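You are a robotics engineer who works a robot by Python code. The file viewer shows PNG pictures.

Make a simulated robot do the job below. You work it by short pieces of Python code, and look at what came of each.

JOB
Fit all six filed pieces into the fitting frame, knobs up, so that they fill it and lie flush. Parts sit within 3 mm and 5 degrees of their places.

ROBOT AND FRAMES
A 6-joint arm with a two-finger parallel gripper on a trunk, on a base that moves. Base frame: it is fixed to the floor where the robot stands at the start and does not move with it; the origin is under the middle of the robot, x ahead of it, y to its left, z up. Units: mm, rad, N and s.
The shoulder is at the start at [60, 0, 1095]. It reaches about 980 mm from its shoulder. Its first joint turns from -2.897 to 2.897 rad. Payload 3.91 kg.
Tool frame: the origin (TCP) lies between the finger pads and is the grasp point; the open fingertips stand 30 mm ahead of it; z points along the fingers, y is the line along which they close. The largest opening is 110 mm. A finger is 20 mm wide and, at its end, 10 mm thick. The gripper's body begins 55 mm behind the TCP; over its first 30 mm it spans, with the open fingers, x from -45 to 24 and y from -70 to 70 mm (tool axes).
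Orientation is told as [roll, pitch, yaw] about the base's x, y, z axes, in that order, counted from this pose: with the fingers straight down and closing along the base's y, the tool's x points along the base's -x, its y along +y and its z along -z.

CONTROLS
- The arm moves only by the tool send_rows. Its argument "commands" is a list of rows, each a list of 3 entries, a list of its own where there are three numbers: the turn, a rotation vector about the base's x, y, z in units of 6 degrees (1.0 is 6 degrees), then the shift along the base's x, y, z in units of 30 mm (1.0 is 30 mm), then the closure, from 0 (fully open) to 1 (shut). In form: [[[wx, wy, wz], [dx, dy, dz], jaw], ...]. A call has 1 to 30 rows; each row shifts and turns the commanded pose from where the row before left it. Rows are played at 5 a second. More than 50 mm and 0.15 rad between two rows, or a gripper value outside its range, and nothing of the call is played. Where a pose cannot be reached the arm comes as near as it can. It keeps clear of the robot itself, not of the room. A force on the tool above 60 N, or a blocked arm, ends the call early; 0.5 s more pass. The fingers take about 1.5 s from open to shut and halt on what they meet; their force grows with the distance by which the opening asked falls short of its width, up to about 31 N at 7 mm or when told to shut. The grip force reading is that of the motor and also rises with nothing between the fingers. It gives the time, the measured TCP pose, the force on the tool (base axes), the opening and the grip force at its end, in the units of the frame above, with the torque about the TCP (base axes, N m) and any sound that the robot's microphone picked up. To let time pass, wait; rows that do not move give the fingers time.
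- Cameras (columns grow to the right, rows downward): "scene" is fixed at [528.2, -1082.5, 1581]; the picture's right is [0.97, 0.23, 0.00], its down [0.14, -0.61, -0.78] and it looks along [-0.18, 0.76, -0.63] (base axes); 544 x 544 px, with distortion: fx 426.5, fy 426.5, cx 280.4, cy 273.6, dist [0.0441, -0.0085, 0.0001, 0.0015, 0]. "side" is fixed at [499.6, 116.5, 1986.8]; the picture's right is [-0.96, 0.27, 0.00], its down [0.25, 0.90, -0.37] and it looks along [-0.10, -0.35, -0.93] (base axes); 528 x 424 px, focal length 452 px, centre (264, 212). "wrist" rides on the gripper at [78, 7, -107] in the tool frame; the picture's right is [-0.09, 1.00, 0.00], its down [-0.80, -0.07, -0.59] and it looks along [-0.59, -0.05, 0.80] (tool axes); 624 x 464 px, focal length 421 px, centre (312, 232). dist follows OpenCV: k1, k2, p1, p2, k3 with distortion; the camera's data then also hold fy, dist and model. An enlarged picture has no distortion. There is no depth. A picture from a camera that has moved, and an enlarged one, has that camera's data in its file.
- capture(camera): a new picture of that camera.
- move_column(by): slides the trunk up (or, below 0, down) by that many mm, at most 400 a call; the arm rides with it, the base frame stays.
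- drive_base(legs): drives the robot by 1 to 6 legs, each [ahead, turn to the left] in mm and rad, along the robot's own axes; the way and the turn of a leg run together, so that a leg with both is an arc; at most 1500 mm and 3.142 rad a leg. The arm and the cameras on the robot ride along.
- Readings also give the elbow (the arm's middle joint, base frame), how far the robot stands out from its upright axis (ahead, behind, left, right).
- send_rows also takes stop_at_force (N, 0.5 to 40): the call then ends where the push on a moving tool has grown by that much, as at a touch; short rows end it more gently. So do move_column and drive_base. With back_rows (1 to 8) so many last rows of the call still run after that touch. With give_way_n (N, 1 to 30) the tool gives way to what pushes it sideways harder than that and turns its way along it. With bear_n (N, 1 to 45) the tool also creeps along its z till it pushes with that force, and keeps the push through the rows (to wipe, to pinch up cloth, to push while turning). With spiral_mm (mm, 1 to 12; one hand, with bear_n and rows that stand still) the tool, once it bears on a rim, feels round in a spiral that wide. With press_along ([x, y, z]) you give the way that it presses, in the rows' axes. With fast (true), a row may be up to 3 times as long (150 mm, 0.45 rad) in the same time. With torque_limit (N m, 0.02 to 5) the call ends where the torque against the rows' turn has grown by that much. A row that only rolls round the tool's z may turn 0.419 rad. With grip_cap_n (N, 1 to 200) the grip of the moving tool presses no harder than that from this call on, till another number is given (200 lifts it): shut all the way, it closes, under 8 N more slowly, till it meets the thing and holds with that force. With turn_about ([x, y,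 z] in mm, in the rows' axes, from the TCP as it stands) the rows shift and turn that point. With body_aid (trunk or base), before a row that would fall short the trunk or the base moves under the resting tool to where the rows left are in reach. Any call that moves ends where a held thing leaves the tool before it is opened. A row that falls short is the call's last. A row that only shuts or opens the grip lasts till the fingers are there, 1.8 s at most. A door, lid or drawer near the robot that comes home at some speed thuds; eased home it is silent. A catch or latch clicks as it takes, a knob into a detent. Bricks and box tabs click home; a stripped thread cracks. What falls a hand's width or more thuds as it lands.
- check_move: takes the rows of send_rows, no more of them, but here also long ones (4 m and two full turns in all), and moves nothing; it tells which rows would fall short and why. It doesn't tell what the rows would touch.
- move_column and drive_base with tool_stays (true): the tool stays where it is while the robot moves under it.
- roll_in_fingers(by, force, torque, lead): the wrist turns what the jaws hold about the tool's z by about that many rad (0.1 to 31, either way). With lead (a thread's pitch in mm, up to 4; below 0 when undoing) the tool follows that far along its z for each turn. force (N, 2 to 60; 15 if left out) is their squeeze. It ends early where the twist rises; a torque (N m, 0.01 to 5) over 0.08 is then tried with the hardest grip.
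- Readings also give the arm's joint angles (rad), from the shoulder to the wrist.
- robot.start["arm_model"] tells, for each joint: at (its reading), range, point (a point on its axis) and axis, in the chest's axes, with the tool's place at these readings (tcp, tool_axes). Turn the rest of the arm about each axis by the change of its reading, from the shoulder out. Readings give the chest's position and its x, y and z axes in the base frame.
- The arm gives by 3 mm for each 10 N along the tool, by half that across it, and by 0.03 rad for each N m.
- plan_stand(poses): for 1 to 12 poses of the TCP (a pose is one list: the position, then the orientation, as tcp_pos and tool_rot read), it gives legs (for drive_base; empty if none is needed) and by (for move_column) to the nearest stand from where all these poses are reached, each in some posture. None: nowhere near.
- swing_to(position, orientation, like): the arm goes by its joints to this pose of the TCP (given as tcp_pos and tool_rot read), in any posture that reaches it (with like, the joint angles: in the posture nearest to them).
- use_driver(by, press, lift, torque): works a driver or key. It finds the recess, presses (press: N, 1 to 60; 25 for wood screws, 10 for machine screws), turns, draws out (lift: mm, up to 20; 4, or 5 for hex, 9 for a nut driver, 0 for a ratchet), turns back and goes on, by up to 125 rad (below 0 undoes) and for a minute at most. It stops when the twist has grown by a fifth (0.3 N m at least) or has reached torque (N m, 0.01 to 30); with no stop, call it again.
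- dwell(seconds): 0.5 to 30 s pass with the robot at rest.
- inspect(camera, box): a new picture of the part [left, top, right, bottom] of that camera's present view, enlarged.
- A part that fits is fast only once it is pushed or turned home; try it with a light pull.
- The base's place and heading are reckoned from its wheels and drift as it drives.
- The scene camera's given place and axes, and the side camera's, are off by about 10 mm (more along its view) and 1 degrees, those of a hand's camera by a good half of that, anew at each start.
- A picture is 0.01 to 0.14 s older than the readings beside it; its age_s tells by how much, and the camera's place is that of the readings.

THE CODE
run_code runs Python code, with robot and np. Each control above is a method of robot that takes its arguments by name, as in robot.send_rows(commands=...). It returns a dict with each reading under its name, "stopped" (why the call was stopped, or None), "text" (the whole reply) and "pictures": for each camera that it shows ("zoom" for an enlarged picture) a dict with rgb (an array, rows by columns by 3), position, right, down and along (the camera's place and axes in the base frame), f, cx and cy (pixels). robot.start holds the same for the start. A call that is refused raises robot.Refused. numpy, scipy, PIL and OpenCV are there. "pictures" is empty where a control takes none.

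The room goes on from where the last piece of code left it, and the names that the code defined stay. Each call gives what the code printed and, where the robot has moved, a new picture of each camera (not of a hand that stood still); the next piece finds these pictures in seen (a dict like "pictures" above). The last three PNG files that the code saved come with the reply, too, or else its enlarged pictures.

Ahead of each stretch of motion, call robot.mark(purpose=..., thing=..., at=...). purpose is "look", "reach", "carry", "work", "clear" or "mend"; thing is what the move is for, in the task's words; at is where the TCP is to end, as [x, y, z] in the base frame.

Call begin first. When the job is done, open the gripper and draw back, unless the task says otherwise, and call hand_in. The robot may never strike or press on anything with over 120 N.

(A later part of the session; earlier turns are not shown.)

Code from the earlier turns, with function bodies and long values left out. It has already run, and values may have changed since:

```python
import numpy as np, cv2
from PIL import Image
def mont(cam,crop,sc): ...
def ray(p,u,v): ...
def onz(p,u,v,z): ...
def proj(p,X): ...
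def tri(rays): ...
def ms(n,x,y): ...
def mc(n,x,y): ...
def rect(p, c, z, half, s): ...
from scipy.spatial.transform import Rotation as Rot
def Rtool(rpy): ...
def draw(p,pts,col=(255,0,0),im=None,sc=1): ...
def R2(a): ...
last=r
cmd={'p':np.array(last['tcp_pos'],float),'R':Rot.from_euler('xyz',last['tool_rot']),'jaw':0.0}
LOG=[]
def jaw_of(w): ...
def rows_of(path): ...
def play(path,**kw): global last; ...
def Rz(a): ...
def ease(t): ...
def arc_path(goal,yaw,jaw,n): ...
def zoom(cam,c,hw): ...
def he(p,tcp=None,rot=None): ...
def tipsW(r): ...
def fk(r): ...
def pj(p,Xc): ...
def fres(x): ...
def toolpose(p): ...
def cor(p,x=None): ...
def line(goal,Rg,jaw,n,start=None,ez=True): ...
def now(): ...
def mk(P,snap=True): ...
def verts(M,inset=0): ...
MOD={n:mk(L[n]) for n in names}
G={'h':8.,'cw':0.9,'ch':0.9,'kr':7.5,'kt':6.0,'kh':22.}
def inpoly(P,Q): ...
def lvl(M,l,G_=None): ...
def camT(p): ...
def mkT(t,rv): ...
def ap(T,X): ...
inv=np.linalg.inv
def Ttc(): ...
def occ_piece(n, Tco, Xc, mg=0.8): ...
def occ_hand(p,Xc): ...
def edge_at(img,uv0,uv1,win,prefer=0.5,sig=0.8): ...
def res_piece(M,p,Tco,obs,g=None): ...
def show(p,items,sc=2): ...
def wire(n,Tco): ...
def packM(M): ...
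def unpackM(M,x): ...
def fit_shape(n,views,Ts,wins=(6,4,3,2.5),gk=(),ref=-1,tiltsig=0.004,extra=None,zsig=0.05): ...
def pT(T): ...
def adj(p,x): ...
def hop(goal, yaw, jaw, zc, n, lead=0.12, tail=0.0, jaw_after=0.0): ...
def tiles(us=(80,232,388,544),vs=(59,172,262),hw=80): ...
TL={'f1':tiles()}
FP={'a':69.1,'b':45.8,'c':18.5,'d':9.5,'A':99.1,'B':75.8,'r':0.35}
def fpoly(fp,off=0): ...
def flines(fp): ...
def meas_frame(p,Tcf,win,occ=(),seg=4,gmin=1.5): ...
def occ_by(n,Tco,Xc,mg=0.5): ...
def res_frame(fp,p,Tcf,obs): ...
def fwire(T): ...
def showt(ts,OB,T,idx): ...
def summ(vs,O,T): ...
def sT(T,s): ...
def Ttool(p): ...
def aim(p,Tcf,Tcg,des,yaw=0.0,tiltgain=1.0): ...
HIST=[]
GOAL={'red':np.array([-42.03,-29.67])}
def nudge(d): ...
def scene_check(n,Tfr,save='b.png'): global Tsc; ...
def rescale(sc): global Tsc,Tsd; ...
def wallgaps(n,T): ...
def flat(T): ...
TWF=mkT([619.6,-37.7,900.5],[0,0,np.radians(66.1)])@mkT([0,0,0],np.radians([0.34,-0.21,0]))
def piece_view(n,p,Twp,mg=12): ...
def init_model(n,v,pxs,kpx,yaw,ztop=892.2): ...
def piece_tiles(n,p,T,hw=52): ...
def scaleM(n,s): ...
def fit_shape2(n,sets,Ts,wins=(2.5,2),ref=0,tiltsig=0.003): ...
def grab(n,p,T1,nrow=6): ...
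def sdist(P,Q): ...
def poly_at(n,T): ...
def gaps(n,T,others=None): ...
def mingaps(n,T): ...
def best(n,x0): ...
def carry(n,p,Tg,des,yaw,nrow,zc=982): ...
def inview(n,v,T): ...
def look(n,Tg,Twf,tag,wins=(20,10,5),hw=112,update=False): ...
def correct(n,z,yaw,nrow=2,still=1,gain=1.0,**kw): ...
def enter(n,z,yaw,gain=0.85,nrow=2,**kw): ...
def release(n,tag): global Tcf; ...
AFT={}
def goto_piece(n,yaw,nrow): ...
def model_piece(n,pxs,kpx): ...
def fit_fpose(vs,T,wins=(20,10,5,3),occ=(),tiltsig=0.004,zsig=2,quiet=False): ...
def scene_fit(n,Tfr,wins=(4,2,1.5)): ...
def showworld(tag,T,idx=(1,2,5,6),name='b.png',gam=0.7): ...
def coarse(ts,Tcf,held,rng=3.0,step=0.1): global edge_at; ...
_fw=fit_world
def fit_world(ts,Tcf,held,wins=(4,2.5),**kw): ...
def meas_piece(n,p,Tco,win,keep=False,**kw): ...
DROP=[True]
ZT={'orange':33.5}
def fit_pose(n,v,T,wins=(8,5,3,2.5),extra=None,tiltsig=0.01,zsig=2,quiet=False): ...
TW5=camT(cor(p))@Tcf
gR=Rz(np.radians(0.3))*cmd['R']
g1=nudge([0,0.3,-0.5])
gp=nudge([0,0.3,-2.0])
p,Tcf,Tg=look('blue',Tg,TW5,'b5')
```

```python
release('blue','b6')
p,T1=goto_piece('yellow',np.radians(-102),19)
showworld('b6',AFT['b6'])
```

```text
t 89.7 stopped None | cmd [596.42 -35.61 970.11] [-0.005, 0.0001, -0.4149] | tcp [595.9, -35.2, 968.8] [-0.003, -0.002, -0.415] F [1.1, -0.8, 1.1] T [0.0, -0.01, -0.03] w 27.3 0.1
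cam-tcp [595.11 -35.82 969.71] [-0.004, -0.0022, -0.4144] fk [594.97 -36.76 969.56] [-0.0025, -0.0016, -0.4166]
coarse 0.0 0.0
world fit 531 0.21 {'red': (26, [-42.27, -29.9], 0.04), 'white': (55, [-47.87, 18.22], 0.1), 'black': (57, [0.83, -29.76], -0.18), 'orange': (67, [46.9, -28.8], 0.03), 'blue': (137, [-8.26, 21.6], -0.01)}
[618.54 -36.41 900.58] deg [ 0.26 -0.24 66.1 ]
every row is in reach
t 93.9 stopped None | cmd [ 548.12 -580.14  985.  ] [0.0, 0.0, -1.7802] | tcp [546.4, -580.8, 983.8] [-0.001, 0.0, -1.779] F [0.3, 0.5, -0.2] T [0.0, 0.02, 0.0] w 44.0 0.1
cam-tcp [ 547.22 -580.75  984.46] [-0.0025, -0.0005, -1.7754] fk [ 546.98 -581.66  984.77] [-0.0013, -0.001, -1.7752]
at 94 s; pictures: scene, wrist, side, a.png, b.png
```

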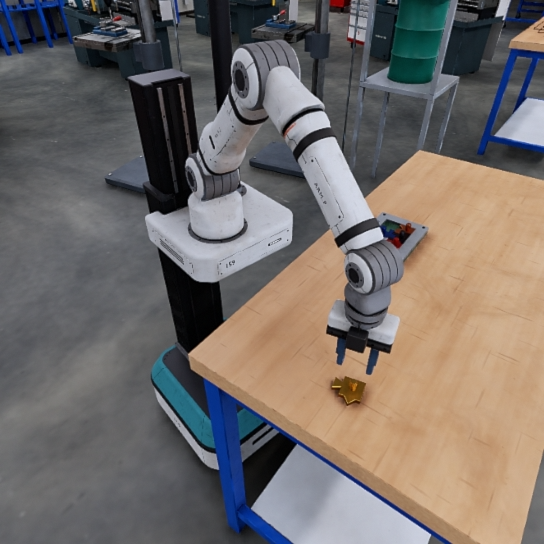

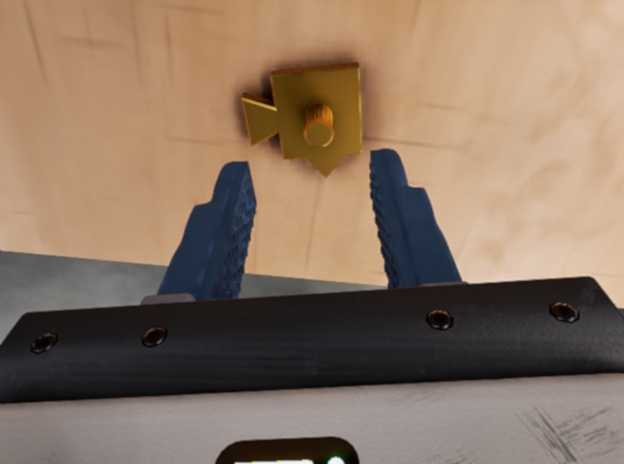

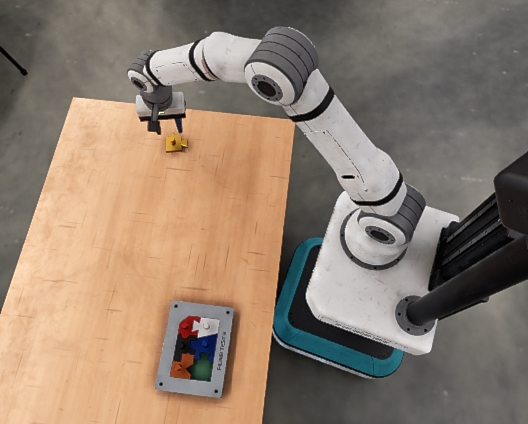

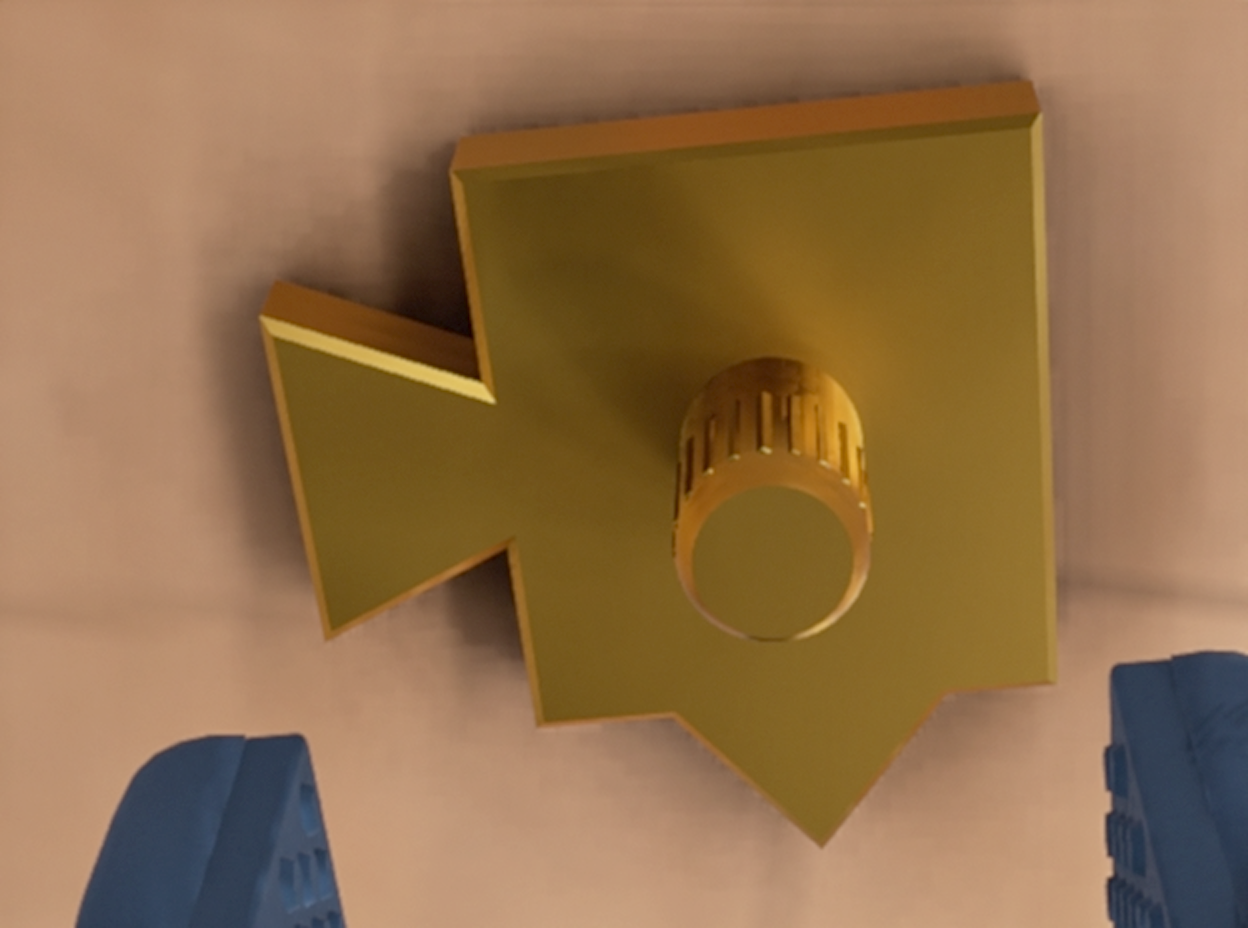

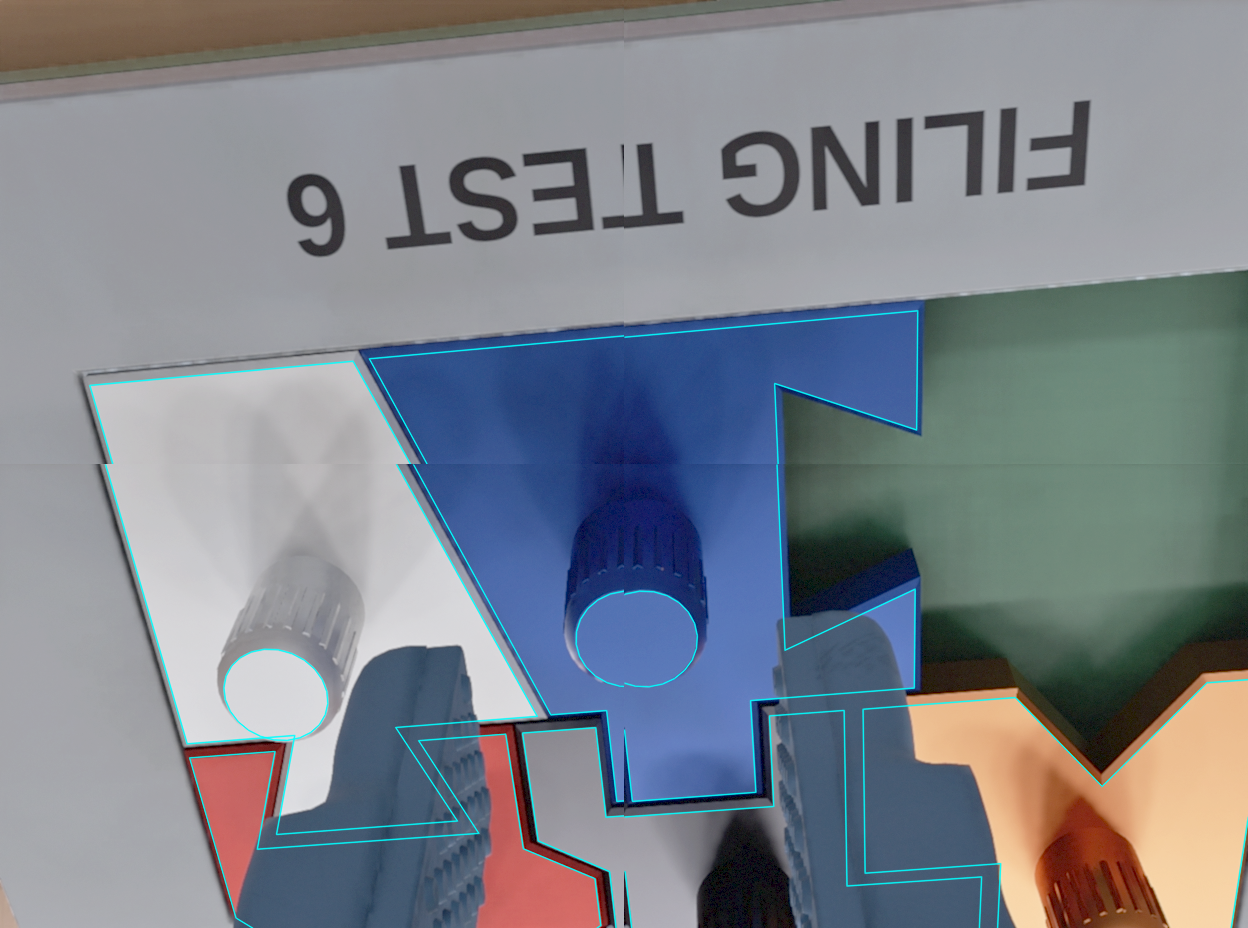

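```python
DROP[0]=False
T1,P=model_piece('yellow',[(449,170),(1042,113),(1057,686),(946,696),(822,850),(673,719),(535,729),(507,550),(326,643),(259,313),(480,380)],(773,562))
```

```text
yellow [(220, 0.14)] {'h': 9.2, 'cw': 0.808, 'ch': 0.85, 'kr': 7.5, 'kt': 5.732, 'kh': 21.566}
yellow 446 0.1428783954449799
[[-21.41 -37.32 -37.32 -21.39 -21.39 -10.45   1.19  12.46  21.5   21.5  -21.41]
 [  6.64  13.51 -13.29  -6.49 -22.09 -22.09 -36.07 -22.53 -22.53  22.66  22.66]] [  66.64 -180.    -66.88 -180.    -90.   -140.2   -39.78  -90.     -0.     90.    180.  ] [ 550.49 -581.69  892.25] deg [  0.28  -0.21 -11.57]
at 94 s; pictures: a.png
```

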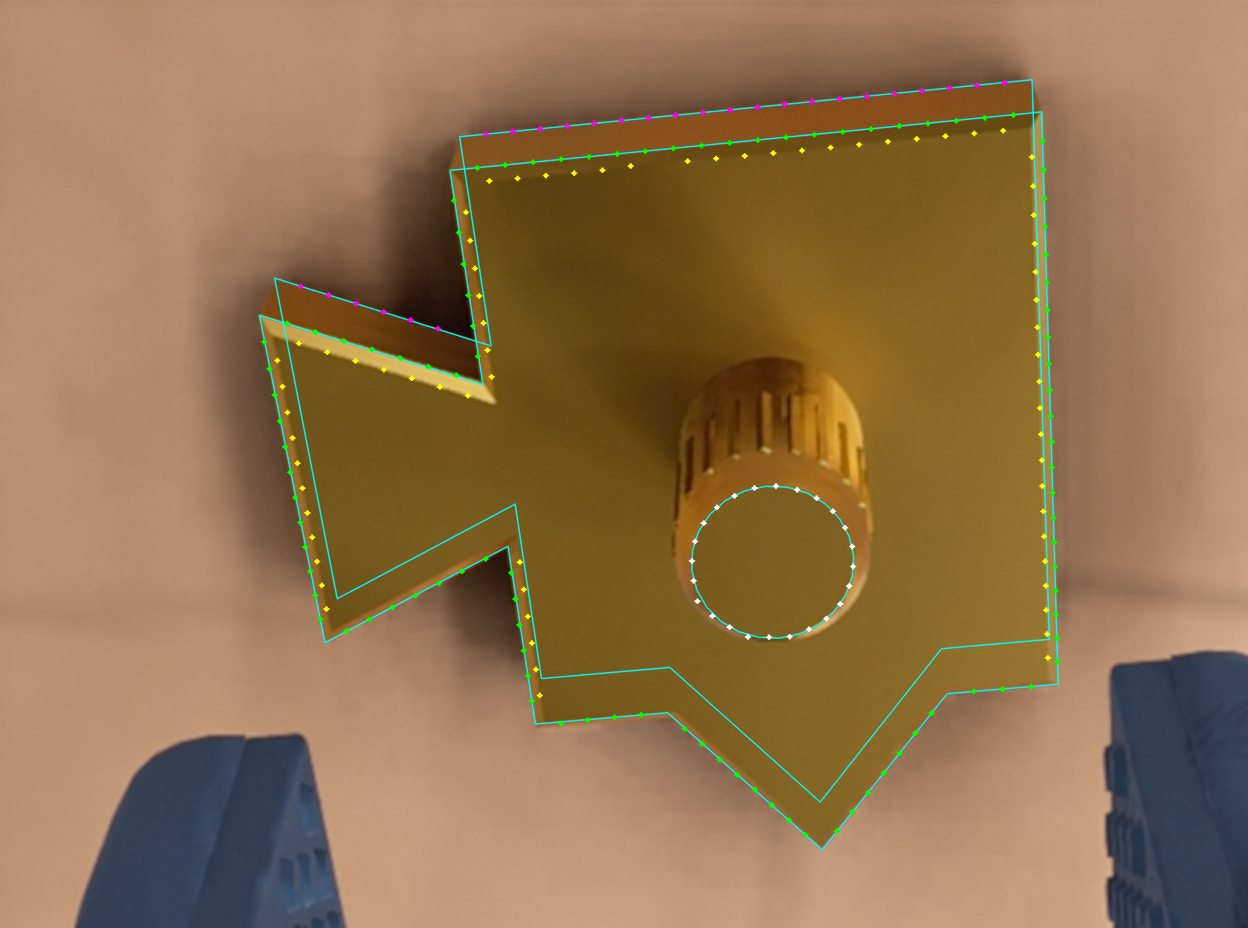

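```python
MOD['yellow']['o'][4]+=0.44;sc=45.08/45.19;scaleM('yellow',sc);T1=sT(T1,sc);DROP[0]=True
GOAL['yellow'],gy=best('yellow',[46.3,22.7])
p,Tg=grab('yellow',p,T1)
Tg,_=fit_pose('yellow',piece_tiles('yellow',p,Tg),Tg,wins=(3,2.5));print(pT(Ttc()@Tg));ZT['yellow']=(Ttc()@Tg)[2,3]
```

```text
best yellow [46.31 22.75] 0.0 {'frame': 0.24, 'red': 35.9, 'white': 31.26, 'black': 9.38, 'orange': 0.24, 'blue': 0.23}
piece in world [ 550.54 -581.5   892.75] deg [  0.28  -0.21 -11.57] in tool [-0.02  3.63 91.7 ] deg [-179.7     0.35   89.84]
t 96.1 stopped None | cmd [ 551.44 -580.89  926.29] [0.0, 0.0, -1.7802] | tcp [551.1, -581.0, 926.2] [-0.002, 0.001, -1.78] F [0.5, -1.7, -0.1] T [-0.01, 0.02, 0.02] w 13.5 30.8
cam-tcp [ 552.45 -581.84  926.81] [-0.0062, 0.0005, -1.7809] fk [ 551.21 -582.15  926.11] [-0.0033, -0.0001, -1.7814]
yellow n 136 med 0.13
in tool [-0.87  0.13 34.19] deg [-179.72    0.55   89.71] world [ 552.2  -582.66  892.63] deg [  0.31  -0.19 -11.75]
yellow n 301 med 0.17
[-0.84  0.13 34.13] deg [-179.75    0.46   89.75]
at 96 s; pictures: scene, wrist, side, a.png
```

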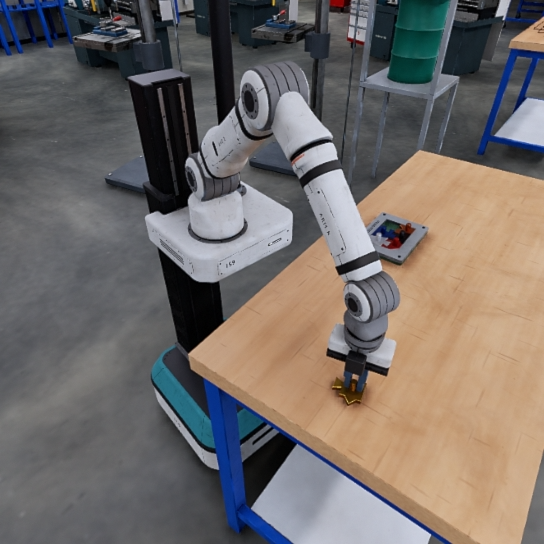

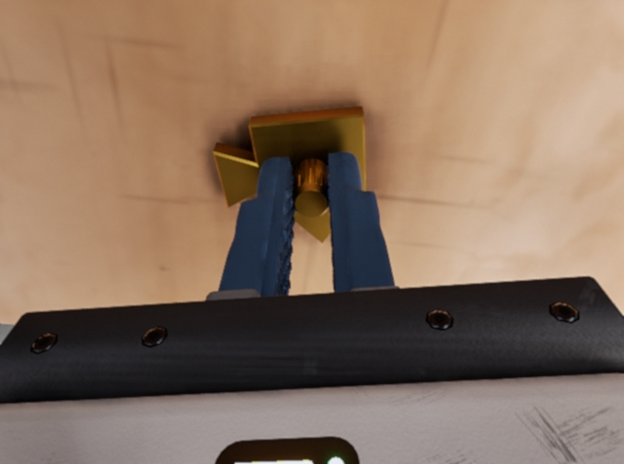

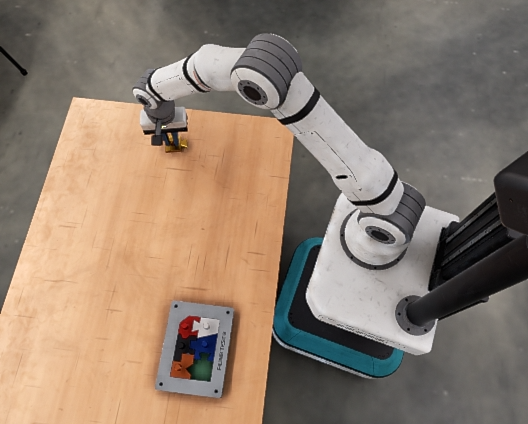

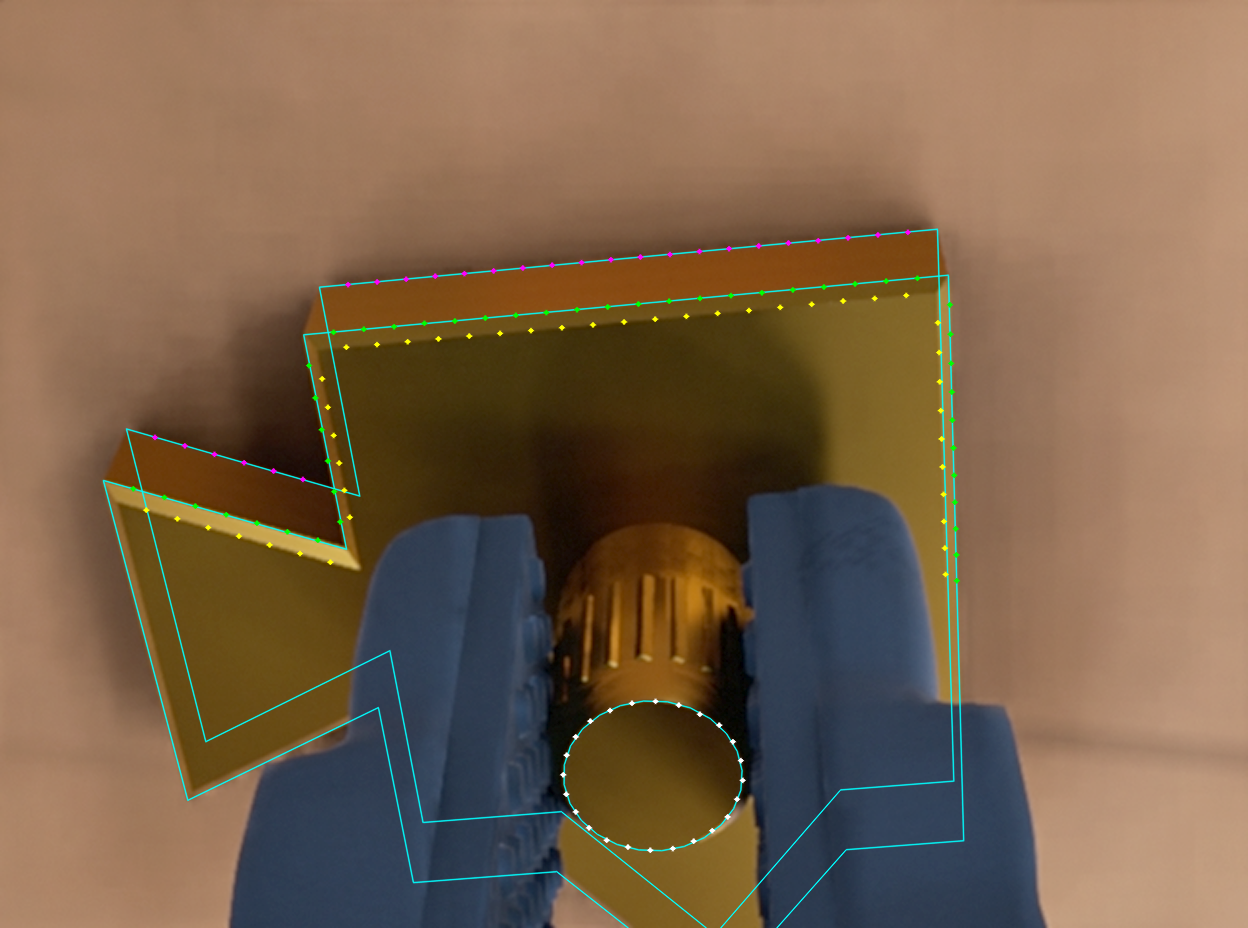

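```python
def carry(n,p,Tg,des,yaw,nrow,zc=984,tilt=(-0.003,0.002,0)):
    gp,gR=aim(p,inv(camT(cor(p)))@TWF,Tg,des,yaw,tiltgain=0.0)
    y1=gR.as_euler('xyz')[2]
    robot.mark(purpose='carry',thing=n+' filed piece',at=[float(gp[0]),float(gp[1]),934.0])
    p0=cmd['p'];y0=cmd['R'].as_euler('xyz')[2];path=[]
    for i in range(1,nrow+1):
        t=np.clip((i-2)/(nrow-6),0,1);s=ease(t);ty=np.clip((i-1)/(nrow-5),0,1);sy=0.6*ty+0.4*ease(ty)
        z=p0[2]+(zc-p0[2])*ease(min(1,i/6))+(gp[2]-zc)*ease(np.clip((i-(nrow-5))/5,0,1))
        path.append((np.r_[p0[:2]+(gp[:2]-p0[:2])*s,z],Rot.from_rotvec(np.array(tilt)*s)*Rz(y0+(y1-y0)*sy),1.0))
    path+=[path[-1]]
    t=robot.check_move(commands=rows_of(path))['text'];print(t,np.degrees([y0,y1]));assert t.startswith('every')
    return play(path)
r=carry('yellow',p,Tg,[*(GOAL['yellow']+[0.8,-0.5]),14.5],gy,26)
p,Tcf,Tg=look('yellow',Tg,TW5,'y1',wins=(30,20,10,5),update=True)
scene_fit('yellow',inv(Tcf)@Tg);showworld('y1',Tcf,idx=(4,5,8,9));GOAL['yellow'],gy=best('yellow',[46.3,22.7])
```

```text
every row is in reach [-102.    -24.11]
t 101.7 stopped None | cmd [616.45  15.47 948.91] [-0.0036, 0.0006, -0.4209] | tcp [617.0, 15.6, 949.0] [-0.008, 0.004, -0.424] F [-0.4, 0.1, -1.9] T [-0.02, 0.01, 0.0] w 13.4 30.6
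cam-tcp [617.49  14.81 948.12] [-0.0105, 0.0022, -0.4252] fk [617.25  15.7  948.52] [-0.0068, 0.0027, -0.4257]
coarse 0.0 -0.1
world fit 408 0.15 {'red': (77, [-42.25, -29.89], 0.03), 'white': (79, [-47.85, 18.18], 0.09), 'black': (35, [0.91, -29.69], -0.11), 'orange': (31, [46.85, -28.74], -0.07), 'blue': (62, [-8.26, 21.61], -0.03)}
in tool [-0.81  0.13 34.06] deg [-179.83    0.44   89.75]
frame in world [619.42 -37.27 899.72] deg [ 0.21 -0.23 66.06]
IN FRAME [46.64 22.21 14.06] deg [ 0.08  0.39 -0.18] bottom [46.58 22.23  4.86] {'frame': 0.14, 'red': 35.93, 'white': 31.35, 'black': 9.48, 'orange': -0.0, 'blue': -0.27}
mean F None q [-0.998, 0.555, 0.0, 1.895, -0.005, 0.698, 0.777]
scene fit 47 0.21 [46.79 22.28 14.06] diff [0.16 0.06]
best yellow [46.32 22.75] -0.0 {'frame': 0.24, 'red': 35.83, 'white': 31.26, 'black': 9.38, 'orange': 0.24, 'blue': 0.23}
at 102 s; pictures: scene, wrist, side, a.png, b.png
```

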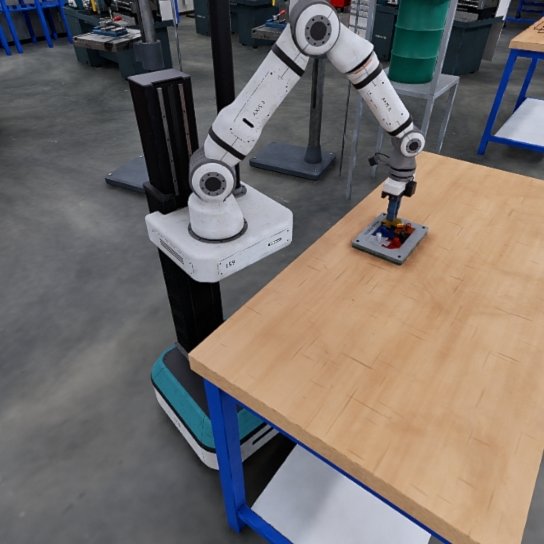

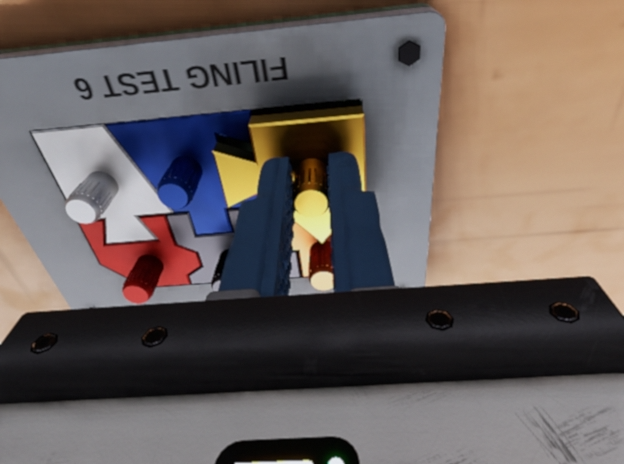

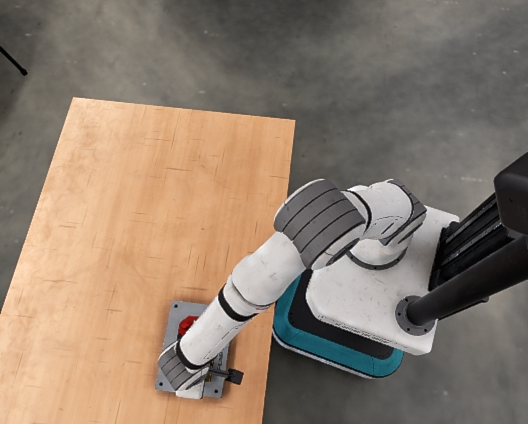

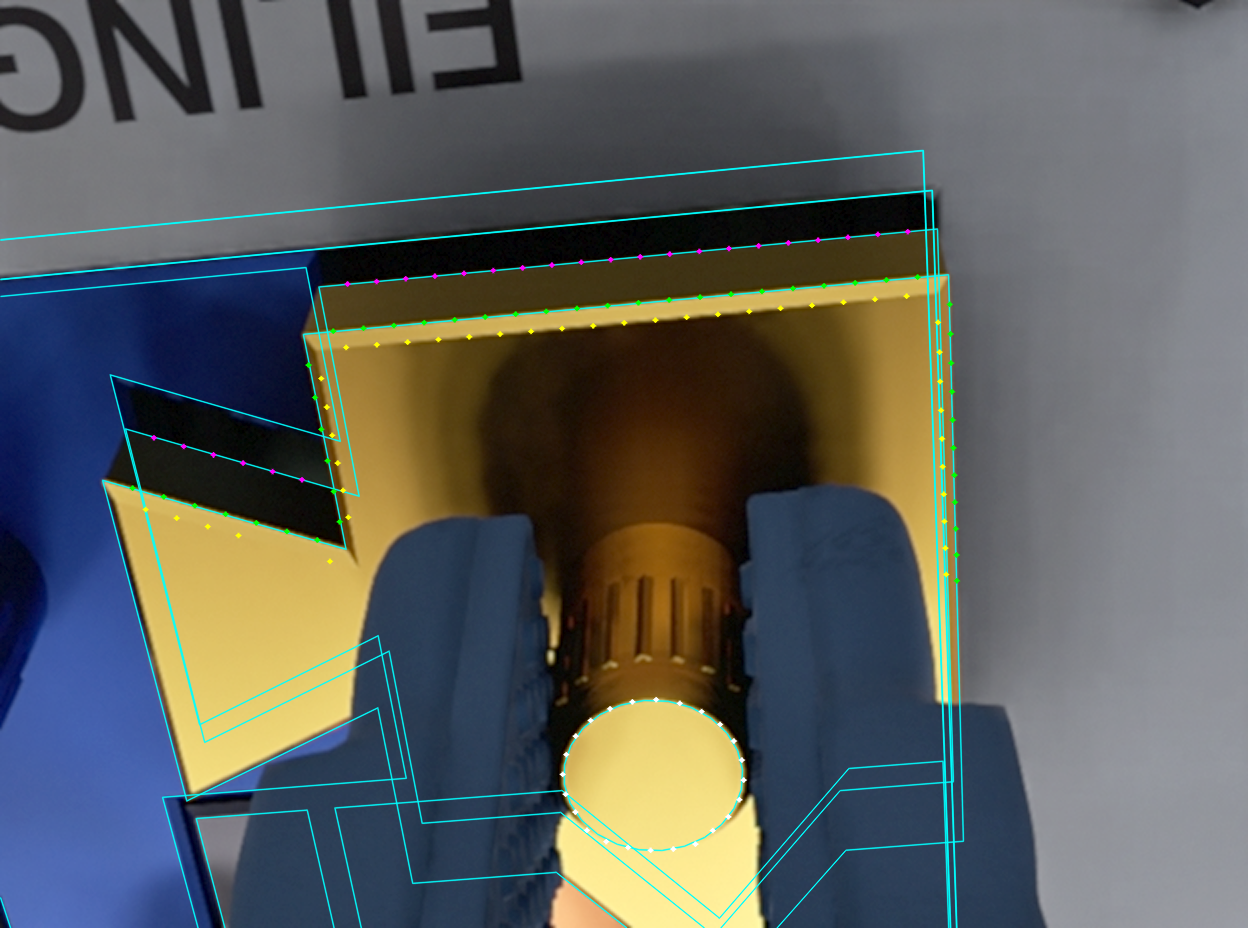

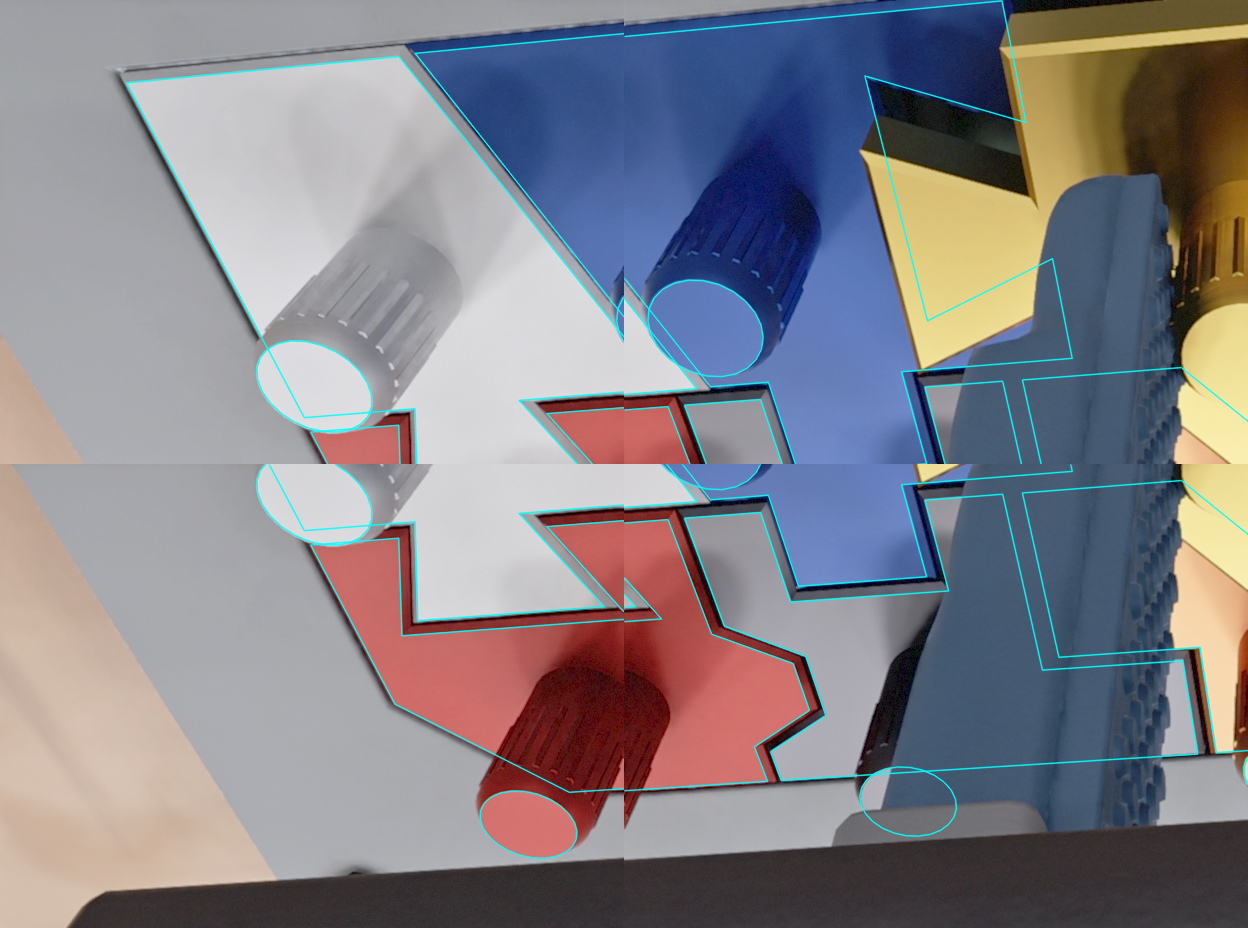

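```python
TW6=camT(cor(p))@Tcf
GOAL['yellow']=np.array([46.35,22.7]);print(mingaps('yellow',mkT([*GOAL['yellow'],0],[0,0,np.radians(-0.18)])))
r=correct('yellow',10.3,np.radians(-0.18),nrow=2,still=2)
p,Tcf,Tg=look('yellow',Tg,TW6,'y2');scene_fit('yellow',inv(Tcf)@Tg)
```

```text
{'frame': 0.22, 'red': 35.84, 'white': 31.27, 'black': 9.35, 'orange': 0.15, 'blue': 0.16}
delta [-0.23  0.47 -3.76] -0.0
t 102.6 stopped None | cmd [615.93  15.46 945.15] [-0.0036, 0.0006, -0.4209] | tcp [615.9, 14.9, 944.2] [-0.006, 0.002, -0.424] F [-0.4, 0.3, -2.4] T [0.01, -0.03, -0.01] w 13.4 31.4
cam-tcp [616.97  15.37 945.78] [-0.0106, 0.0027, -0.4245] fk [615.56  14.99 944.69] [-0.0074, 0.0034, -0.4256]
coarse -1.0 -0.1
world fit 378 0.32 {'red': (68, [-42.35, -30.1], -0.24), 'white': (82, [-47.76, 18.14], -0.18), 'black': (33, [0.91, -30.02], -0.2), 'orange': (18, [46.87, -28.68], -0.18), 'blue': (60, [-8.22, 21.41], -0.26)}
in tool [-0.8   0.14 34.05] deg [-179.86    0.45   89.75]
frame in world [620.27 -36.34 900.21] deg [ 0.37 -0.04 66.29]
IN FRAME [45.79 23.19 11.34] deg [-0.07  0.19 -0.35] bottom [45.76 23.18  2.14] {'frame': -0.32, 'red': 35.46, 'white': 30.91, 'black': 8.71, 'orange': -0.18, 'blue': -0.42}
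mean F [-0.15, 0.06, -2.66] q [-0.998, 0.559, 0.0, 1.902, -0.005, 0.688, 0.777]
scene fit 42 0.23 [45.   23.24 11.34] diff [-0.79  0.05]
at 103 s; pictures: scene, wrist, side, a.png
```

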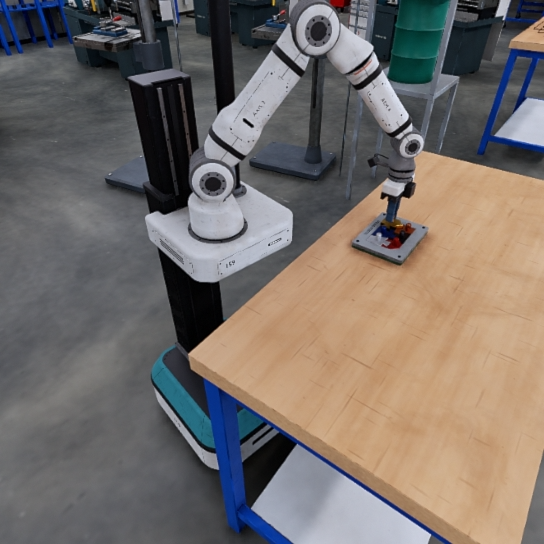

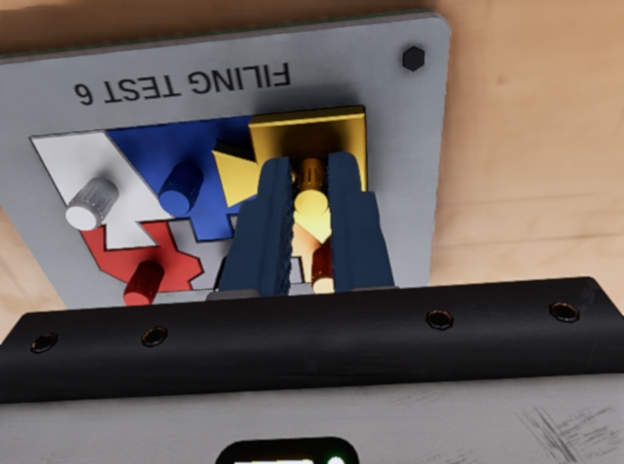

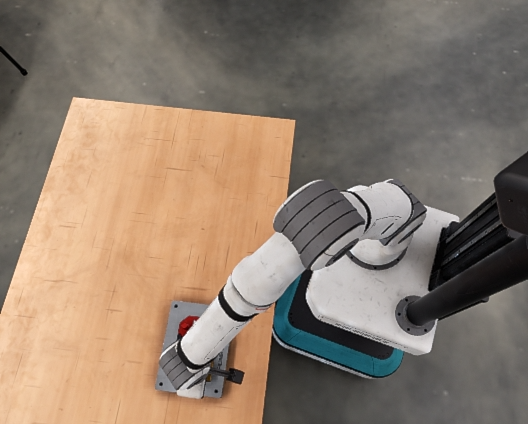

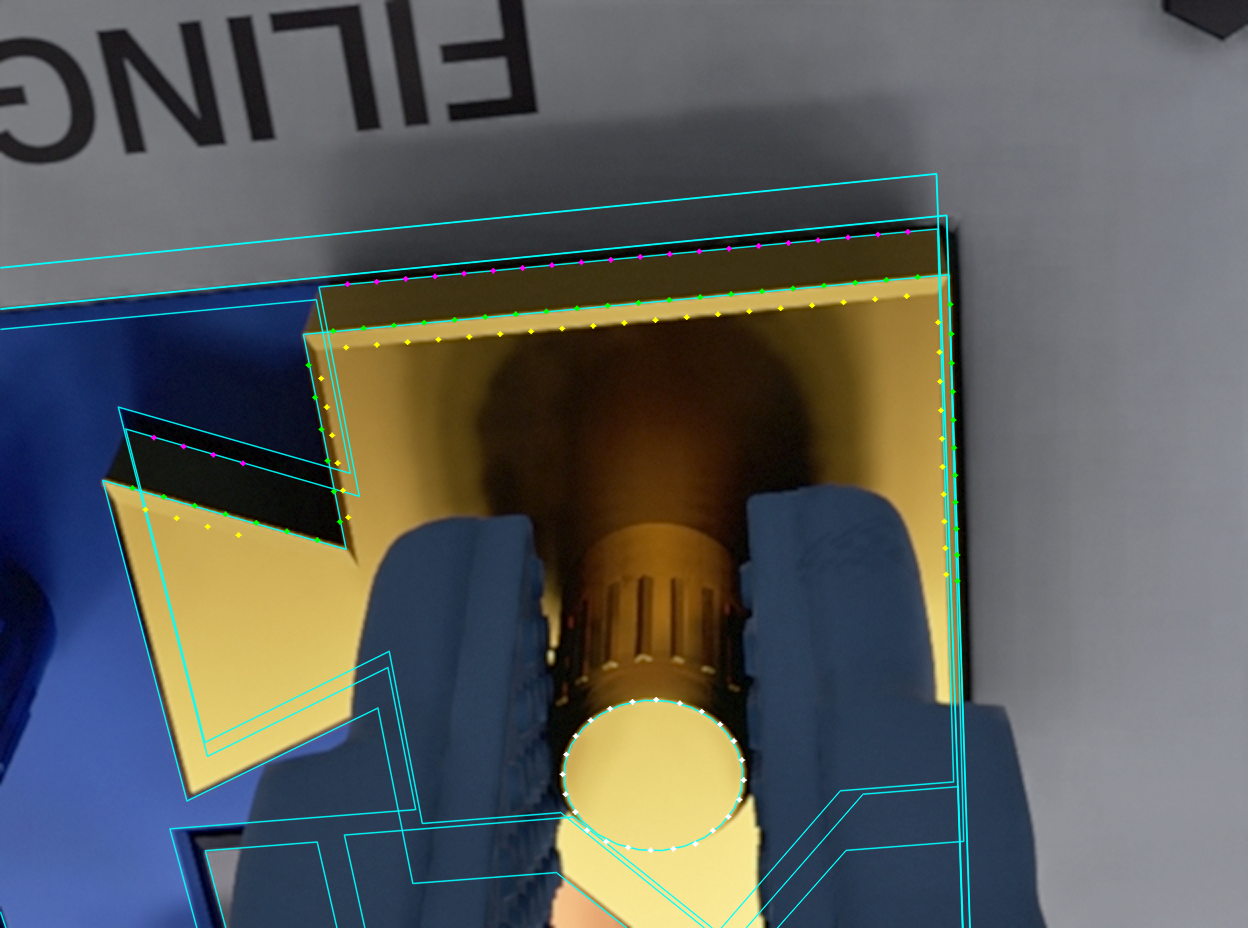

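```python
def look2(n,prev,tag,dzs=(0,),ts=None):
    global Tg
    q=now();ts=TL[tag]=tiles();v=zoom('wrist',(306,148),112)
    d=Rz(np.radians(-66.1)).as_matrix()@(cmd['p']-prev[1]);res=[]
    for dz in dzs:
        T=prev[3]@mkT(-d-[0,0,dz],[0,0,0])
        T,PL,OF,OP=fit_world(ts,T,[(n,Tg)],psig=0.03)
        T,PL,OF,OP=_fw(ts,T,[(n,Tg)],wins=(4,2.5),psig=0.3)
        rr=np.concatenate([res_frame(FP,w,T,o) for w,o in zip(ts,OF)]+[res_piece(MOD[m],w,T@PL[m],o) for m in PL for w,o in zip(ts,OP[m]) if len(o)])
        res.append(((np.abs(rr)<0.5).sum(),T,PL));print('inliers',res[-1][0],pT(inv(T)@Tg))
    _,T,PL=max(res,key=lambda a:a[0])
    def ex(Xc):
        h=np.zeros(len(Xc),bool)
        for k,Q in PL.items(): h|=occ_by(k,T@Q,Xc)
        return h|(ap(inv(T),Xc)[:,2]<-0.4)
    Tg,OB=fit_pose(n,[v]+[t for t in ts if inview(n,t,Tg)],Tg,wins=(3,2.5),quiet=True,extra=ex)
    Tfr=inv(T)@Tg;print('in tool',pT(Ttc()@Tg))
    print('IN FRAME',pT(Tfr),'bottom',ap(Tfr,np.array([0,0,-G['h']])),{k:round(float(g_.min()),2) for k,g_ in gaps(n,Tfr,PL).items()})
    print('mean F',last.get('mean force'),'q',last['joint angles'])
    HIST.append((tag,cmd['p'].copy(),cmd['R'],T,Tg,LOG[-1],q))
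    Image.fromarray(show(v,[(wire(n,Tg)+fwire(T)+[ap(T@Q,lvl(MOD[m],0)) for m,Q in PL.items()],OB[0])])).save('a.png')
    return q,T
p,Tcf=look2('yellow',[h for h in HIST if h[0]=='y1'][-1],'y2');scene_fit('yellow',inv(Tcf)@Tg)
```

```text
cam-tcp [616.97  15.37 945.78] [-0.0106, 0.0027, -0.4245] fk [615.56  14.99 944.69] [-0.0074, 0.0034, -0.4256]
coarse 1.2 -0.5
world fit 376 0.19 {'red': (69, [-42.27, -29.91], 0.02), 'white': (82, [-47.85, 18.17], 0.08), 'black': (30, [0.87, -29.73], -0.18), 'orange': (22, [46.83, -28.77], 0.01), 'blue': (61, [-8.29, 21.62], -0.05)}
world fit 378 0.17 {'red': (69, [-42.29, -29.9], 0.01), 'white': (82, [-47.89, 18.18], 0.08), 'black': (31, [0.85, -29.71], -0.14), 'orange': (22, [46.81, -28.77], -0.06), 'blue': (61, [-8.34, 21.62], -0.06)}
inliers 307 [45.54 23.46 11.01] deg [ 0.05  0.32 -0.18]
in tool [-0.8   0.13 34.04] deg [-179.86    0.45   89.75]
IN FRAME [45.54 23.46 11.01] deg [ 0.05  0.32 -0.18] bottom [45.49 23.47  1.81] {'frame': -0.55, 'red': 35.28, 'white': 30.73, 'black': 8.58, 'orange': 0.0, 'blue': -0.37}
mean F [-0.15, 0.06, -2.66] q [-0.998, 0.559, 0.0, 1.902, -0.005, 0.688, 0.777]
scene fit 41 0.18 [45.42 23.43 11.01] diff [-0.12 -0.04]
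at 103 s; pictures: a.png
```

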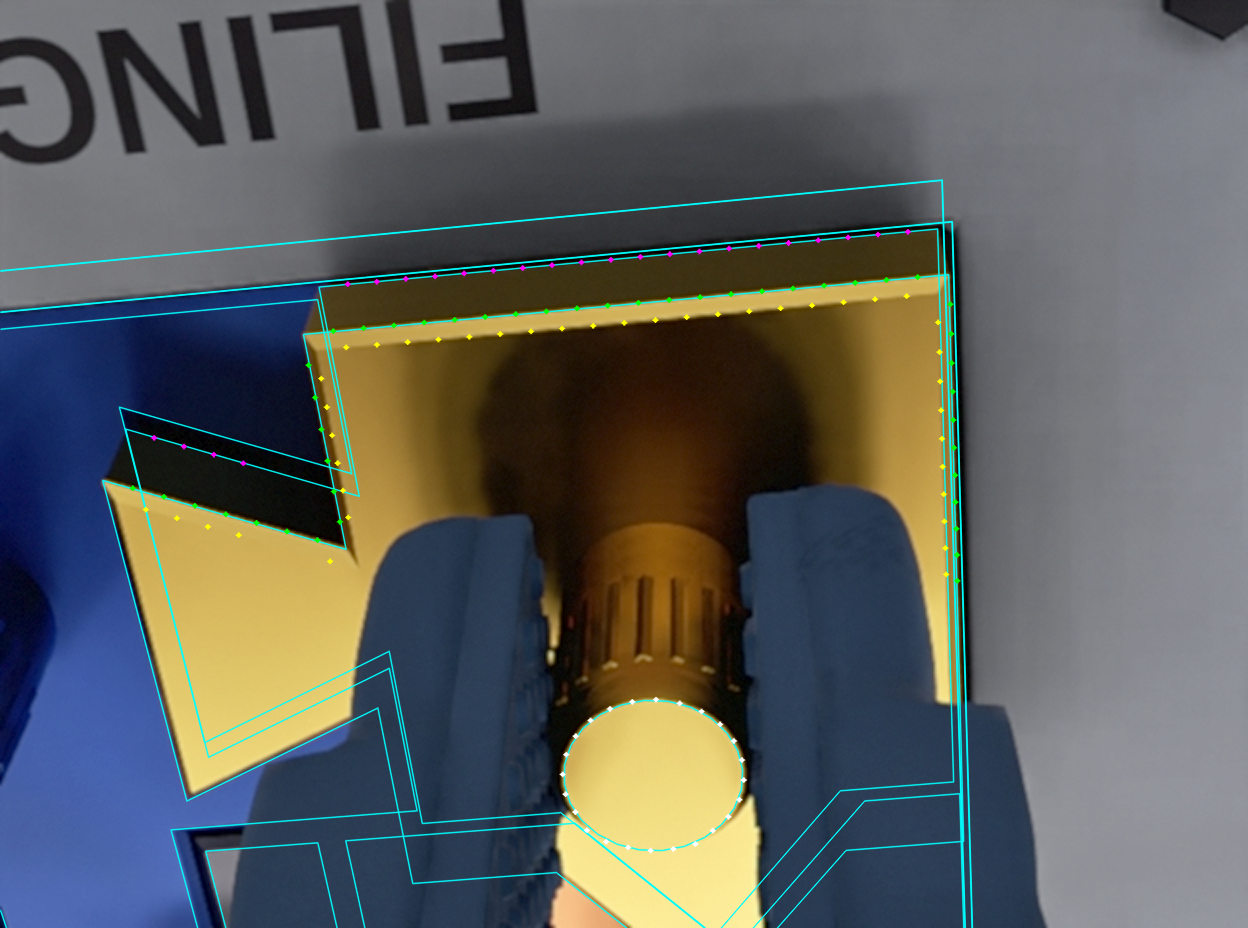

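```python
r=enter('yellow',7.8,np.radians(-0.18),gain=0.75,stop_at_force=10)
p,Tcf=look2('yellow',HIST[-1],'y3',dzs=(0,1.2))
```

```text
delta [ 0.65 -0.58 -3.21] 0.0
t 103.7 stopped None | cmd [616.72  15.82 941.93] [-0.0036, 0.0006, -0.4209] | tcp [618.6, 15.2, 941.2] [-0.008, 0.004, -0.426] F [0.7, 0.2, -2.9] T [0.02, 0.03, -0.02] w 13.4 30.8
cam-tcp [617.19  14.63 942.34] [-0.0088, 0.0018, -0.4255] fk [617.26  15.09 940.92] [-0.0081, 0.0042, -0.4266]
coarse -0.7 0.7
world fit 375 0.17 {'red': (69, [-42.25, -29.89], 0.02), 'white': (77, [-47.85, 18.18], 0.09), 'black': (28, [0.87, -29.7], -0.18), 'orange': (21, [46.83, -28.75], 0.01), 'blue': (67, [-8.07, 21.4], -0.17)}
world fit 375 0.16 {'red': (69, [-42.2, -29.88], 0.04), 'white': (77, [-47.8, 18.17], 0.11), 'black': (28, [0.93, -29.64], -0.15), 'orange': (21, [46.88, -28.66], -0.12), 'blue': (67, [-8.0, 21.39], -0.25)}
inliers 307 [46.71 21.9   7.22] deg [ 0.13  0.42 -0.21]
coarse -1.5 -0.1
world fit 374 0.27 {'red': (69, [-42.06, -29.52], 0.19), 'white': (77, [-47.77, 18.47], 0.22), 'black': (28, [1.07, -29.16], -0.06), 'orange': (19, [46.34, -27.2], 0.04), 'blue': (68, [-7.93, 21.79], -0.16)}
world fit 358 0.22 {'red': (61, [-42.06, -29.54], 0.22), 'white': (77, [-47.75, 18.49], 0.2), 'black': (25, [1.08, -29.17], -0.02), 'orange': (18, [47.01, -28.57], 0.08), 'blue': (64, [-7.92, 21.82], -0.1)}
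inliers 271 [46.76 22.43  7.11] deg [ 0.1   0.51 -0.1 ]
in tool [-0.81  0.12 34.08] deg [-179.83    0.39   89.76]
IN FRAME [46.69 21.9   7.18] deg [ 0.15  0.48 -0.23] bottom [46.62 21.92 -2.02] {'frame': 0.08, 'red': 35.84, 'white': 31.25, 'black': 9.16, 'orange': -0.28, 'blue': -0.14}
mean F None q [-0.997, 0.569, 0.0, 1.897, -0.005, 0.684, 0.777]
at 104 s; pictures: scene, wrist, side, a.png
```

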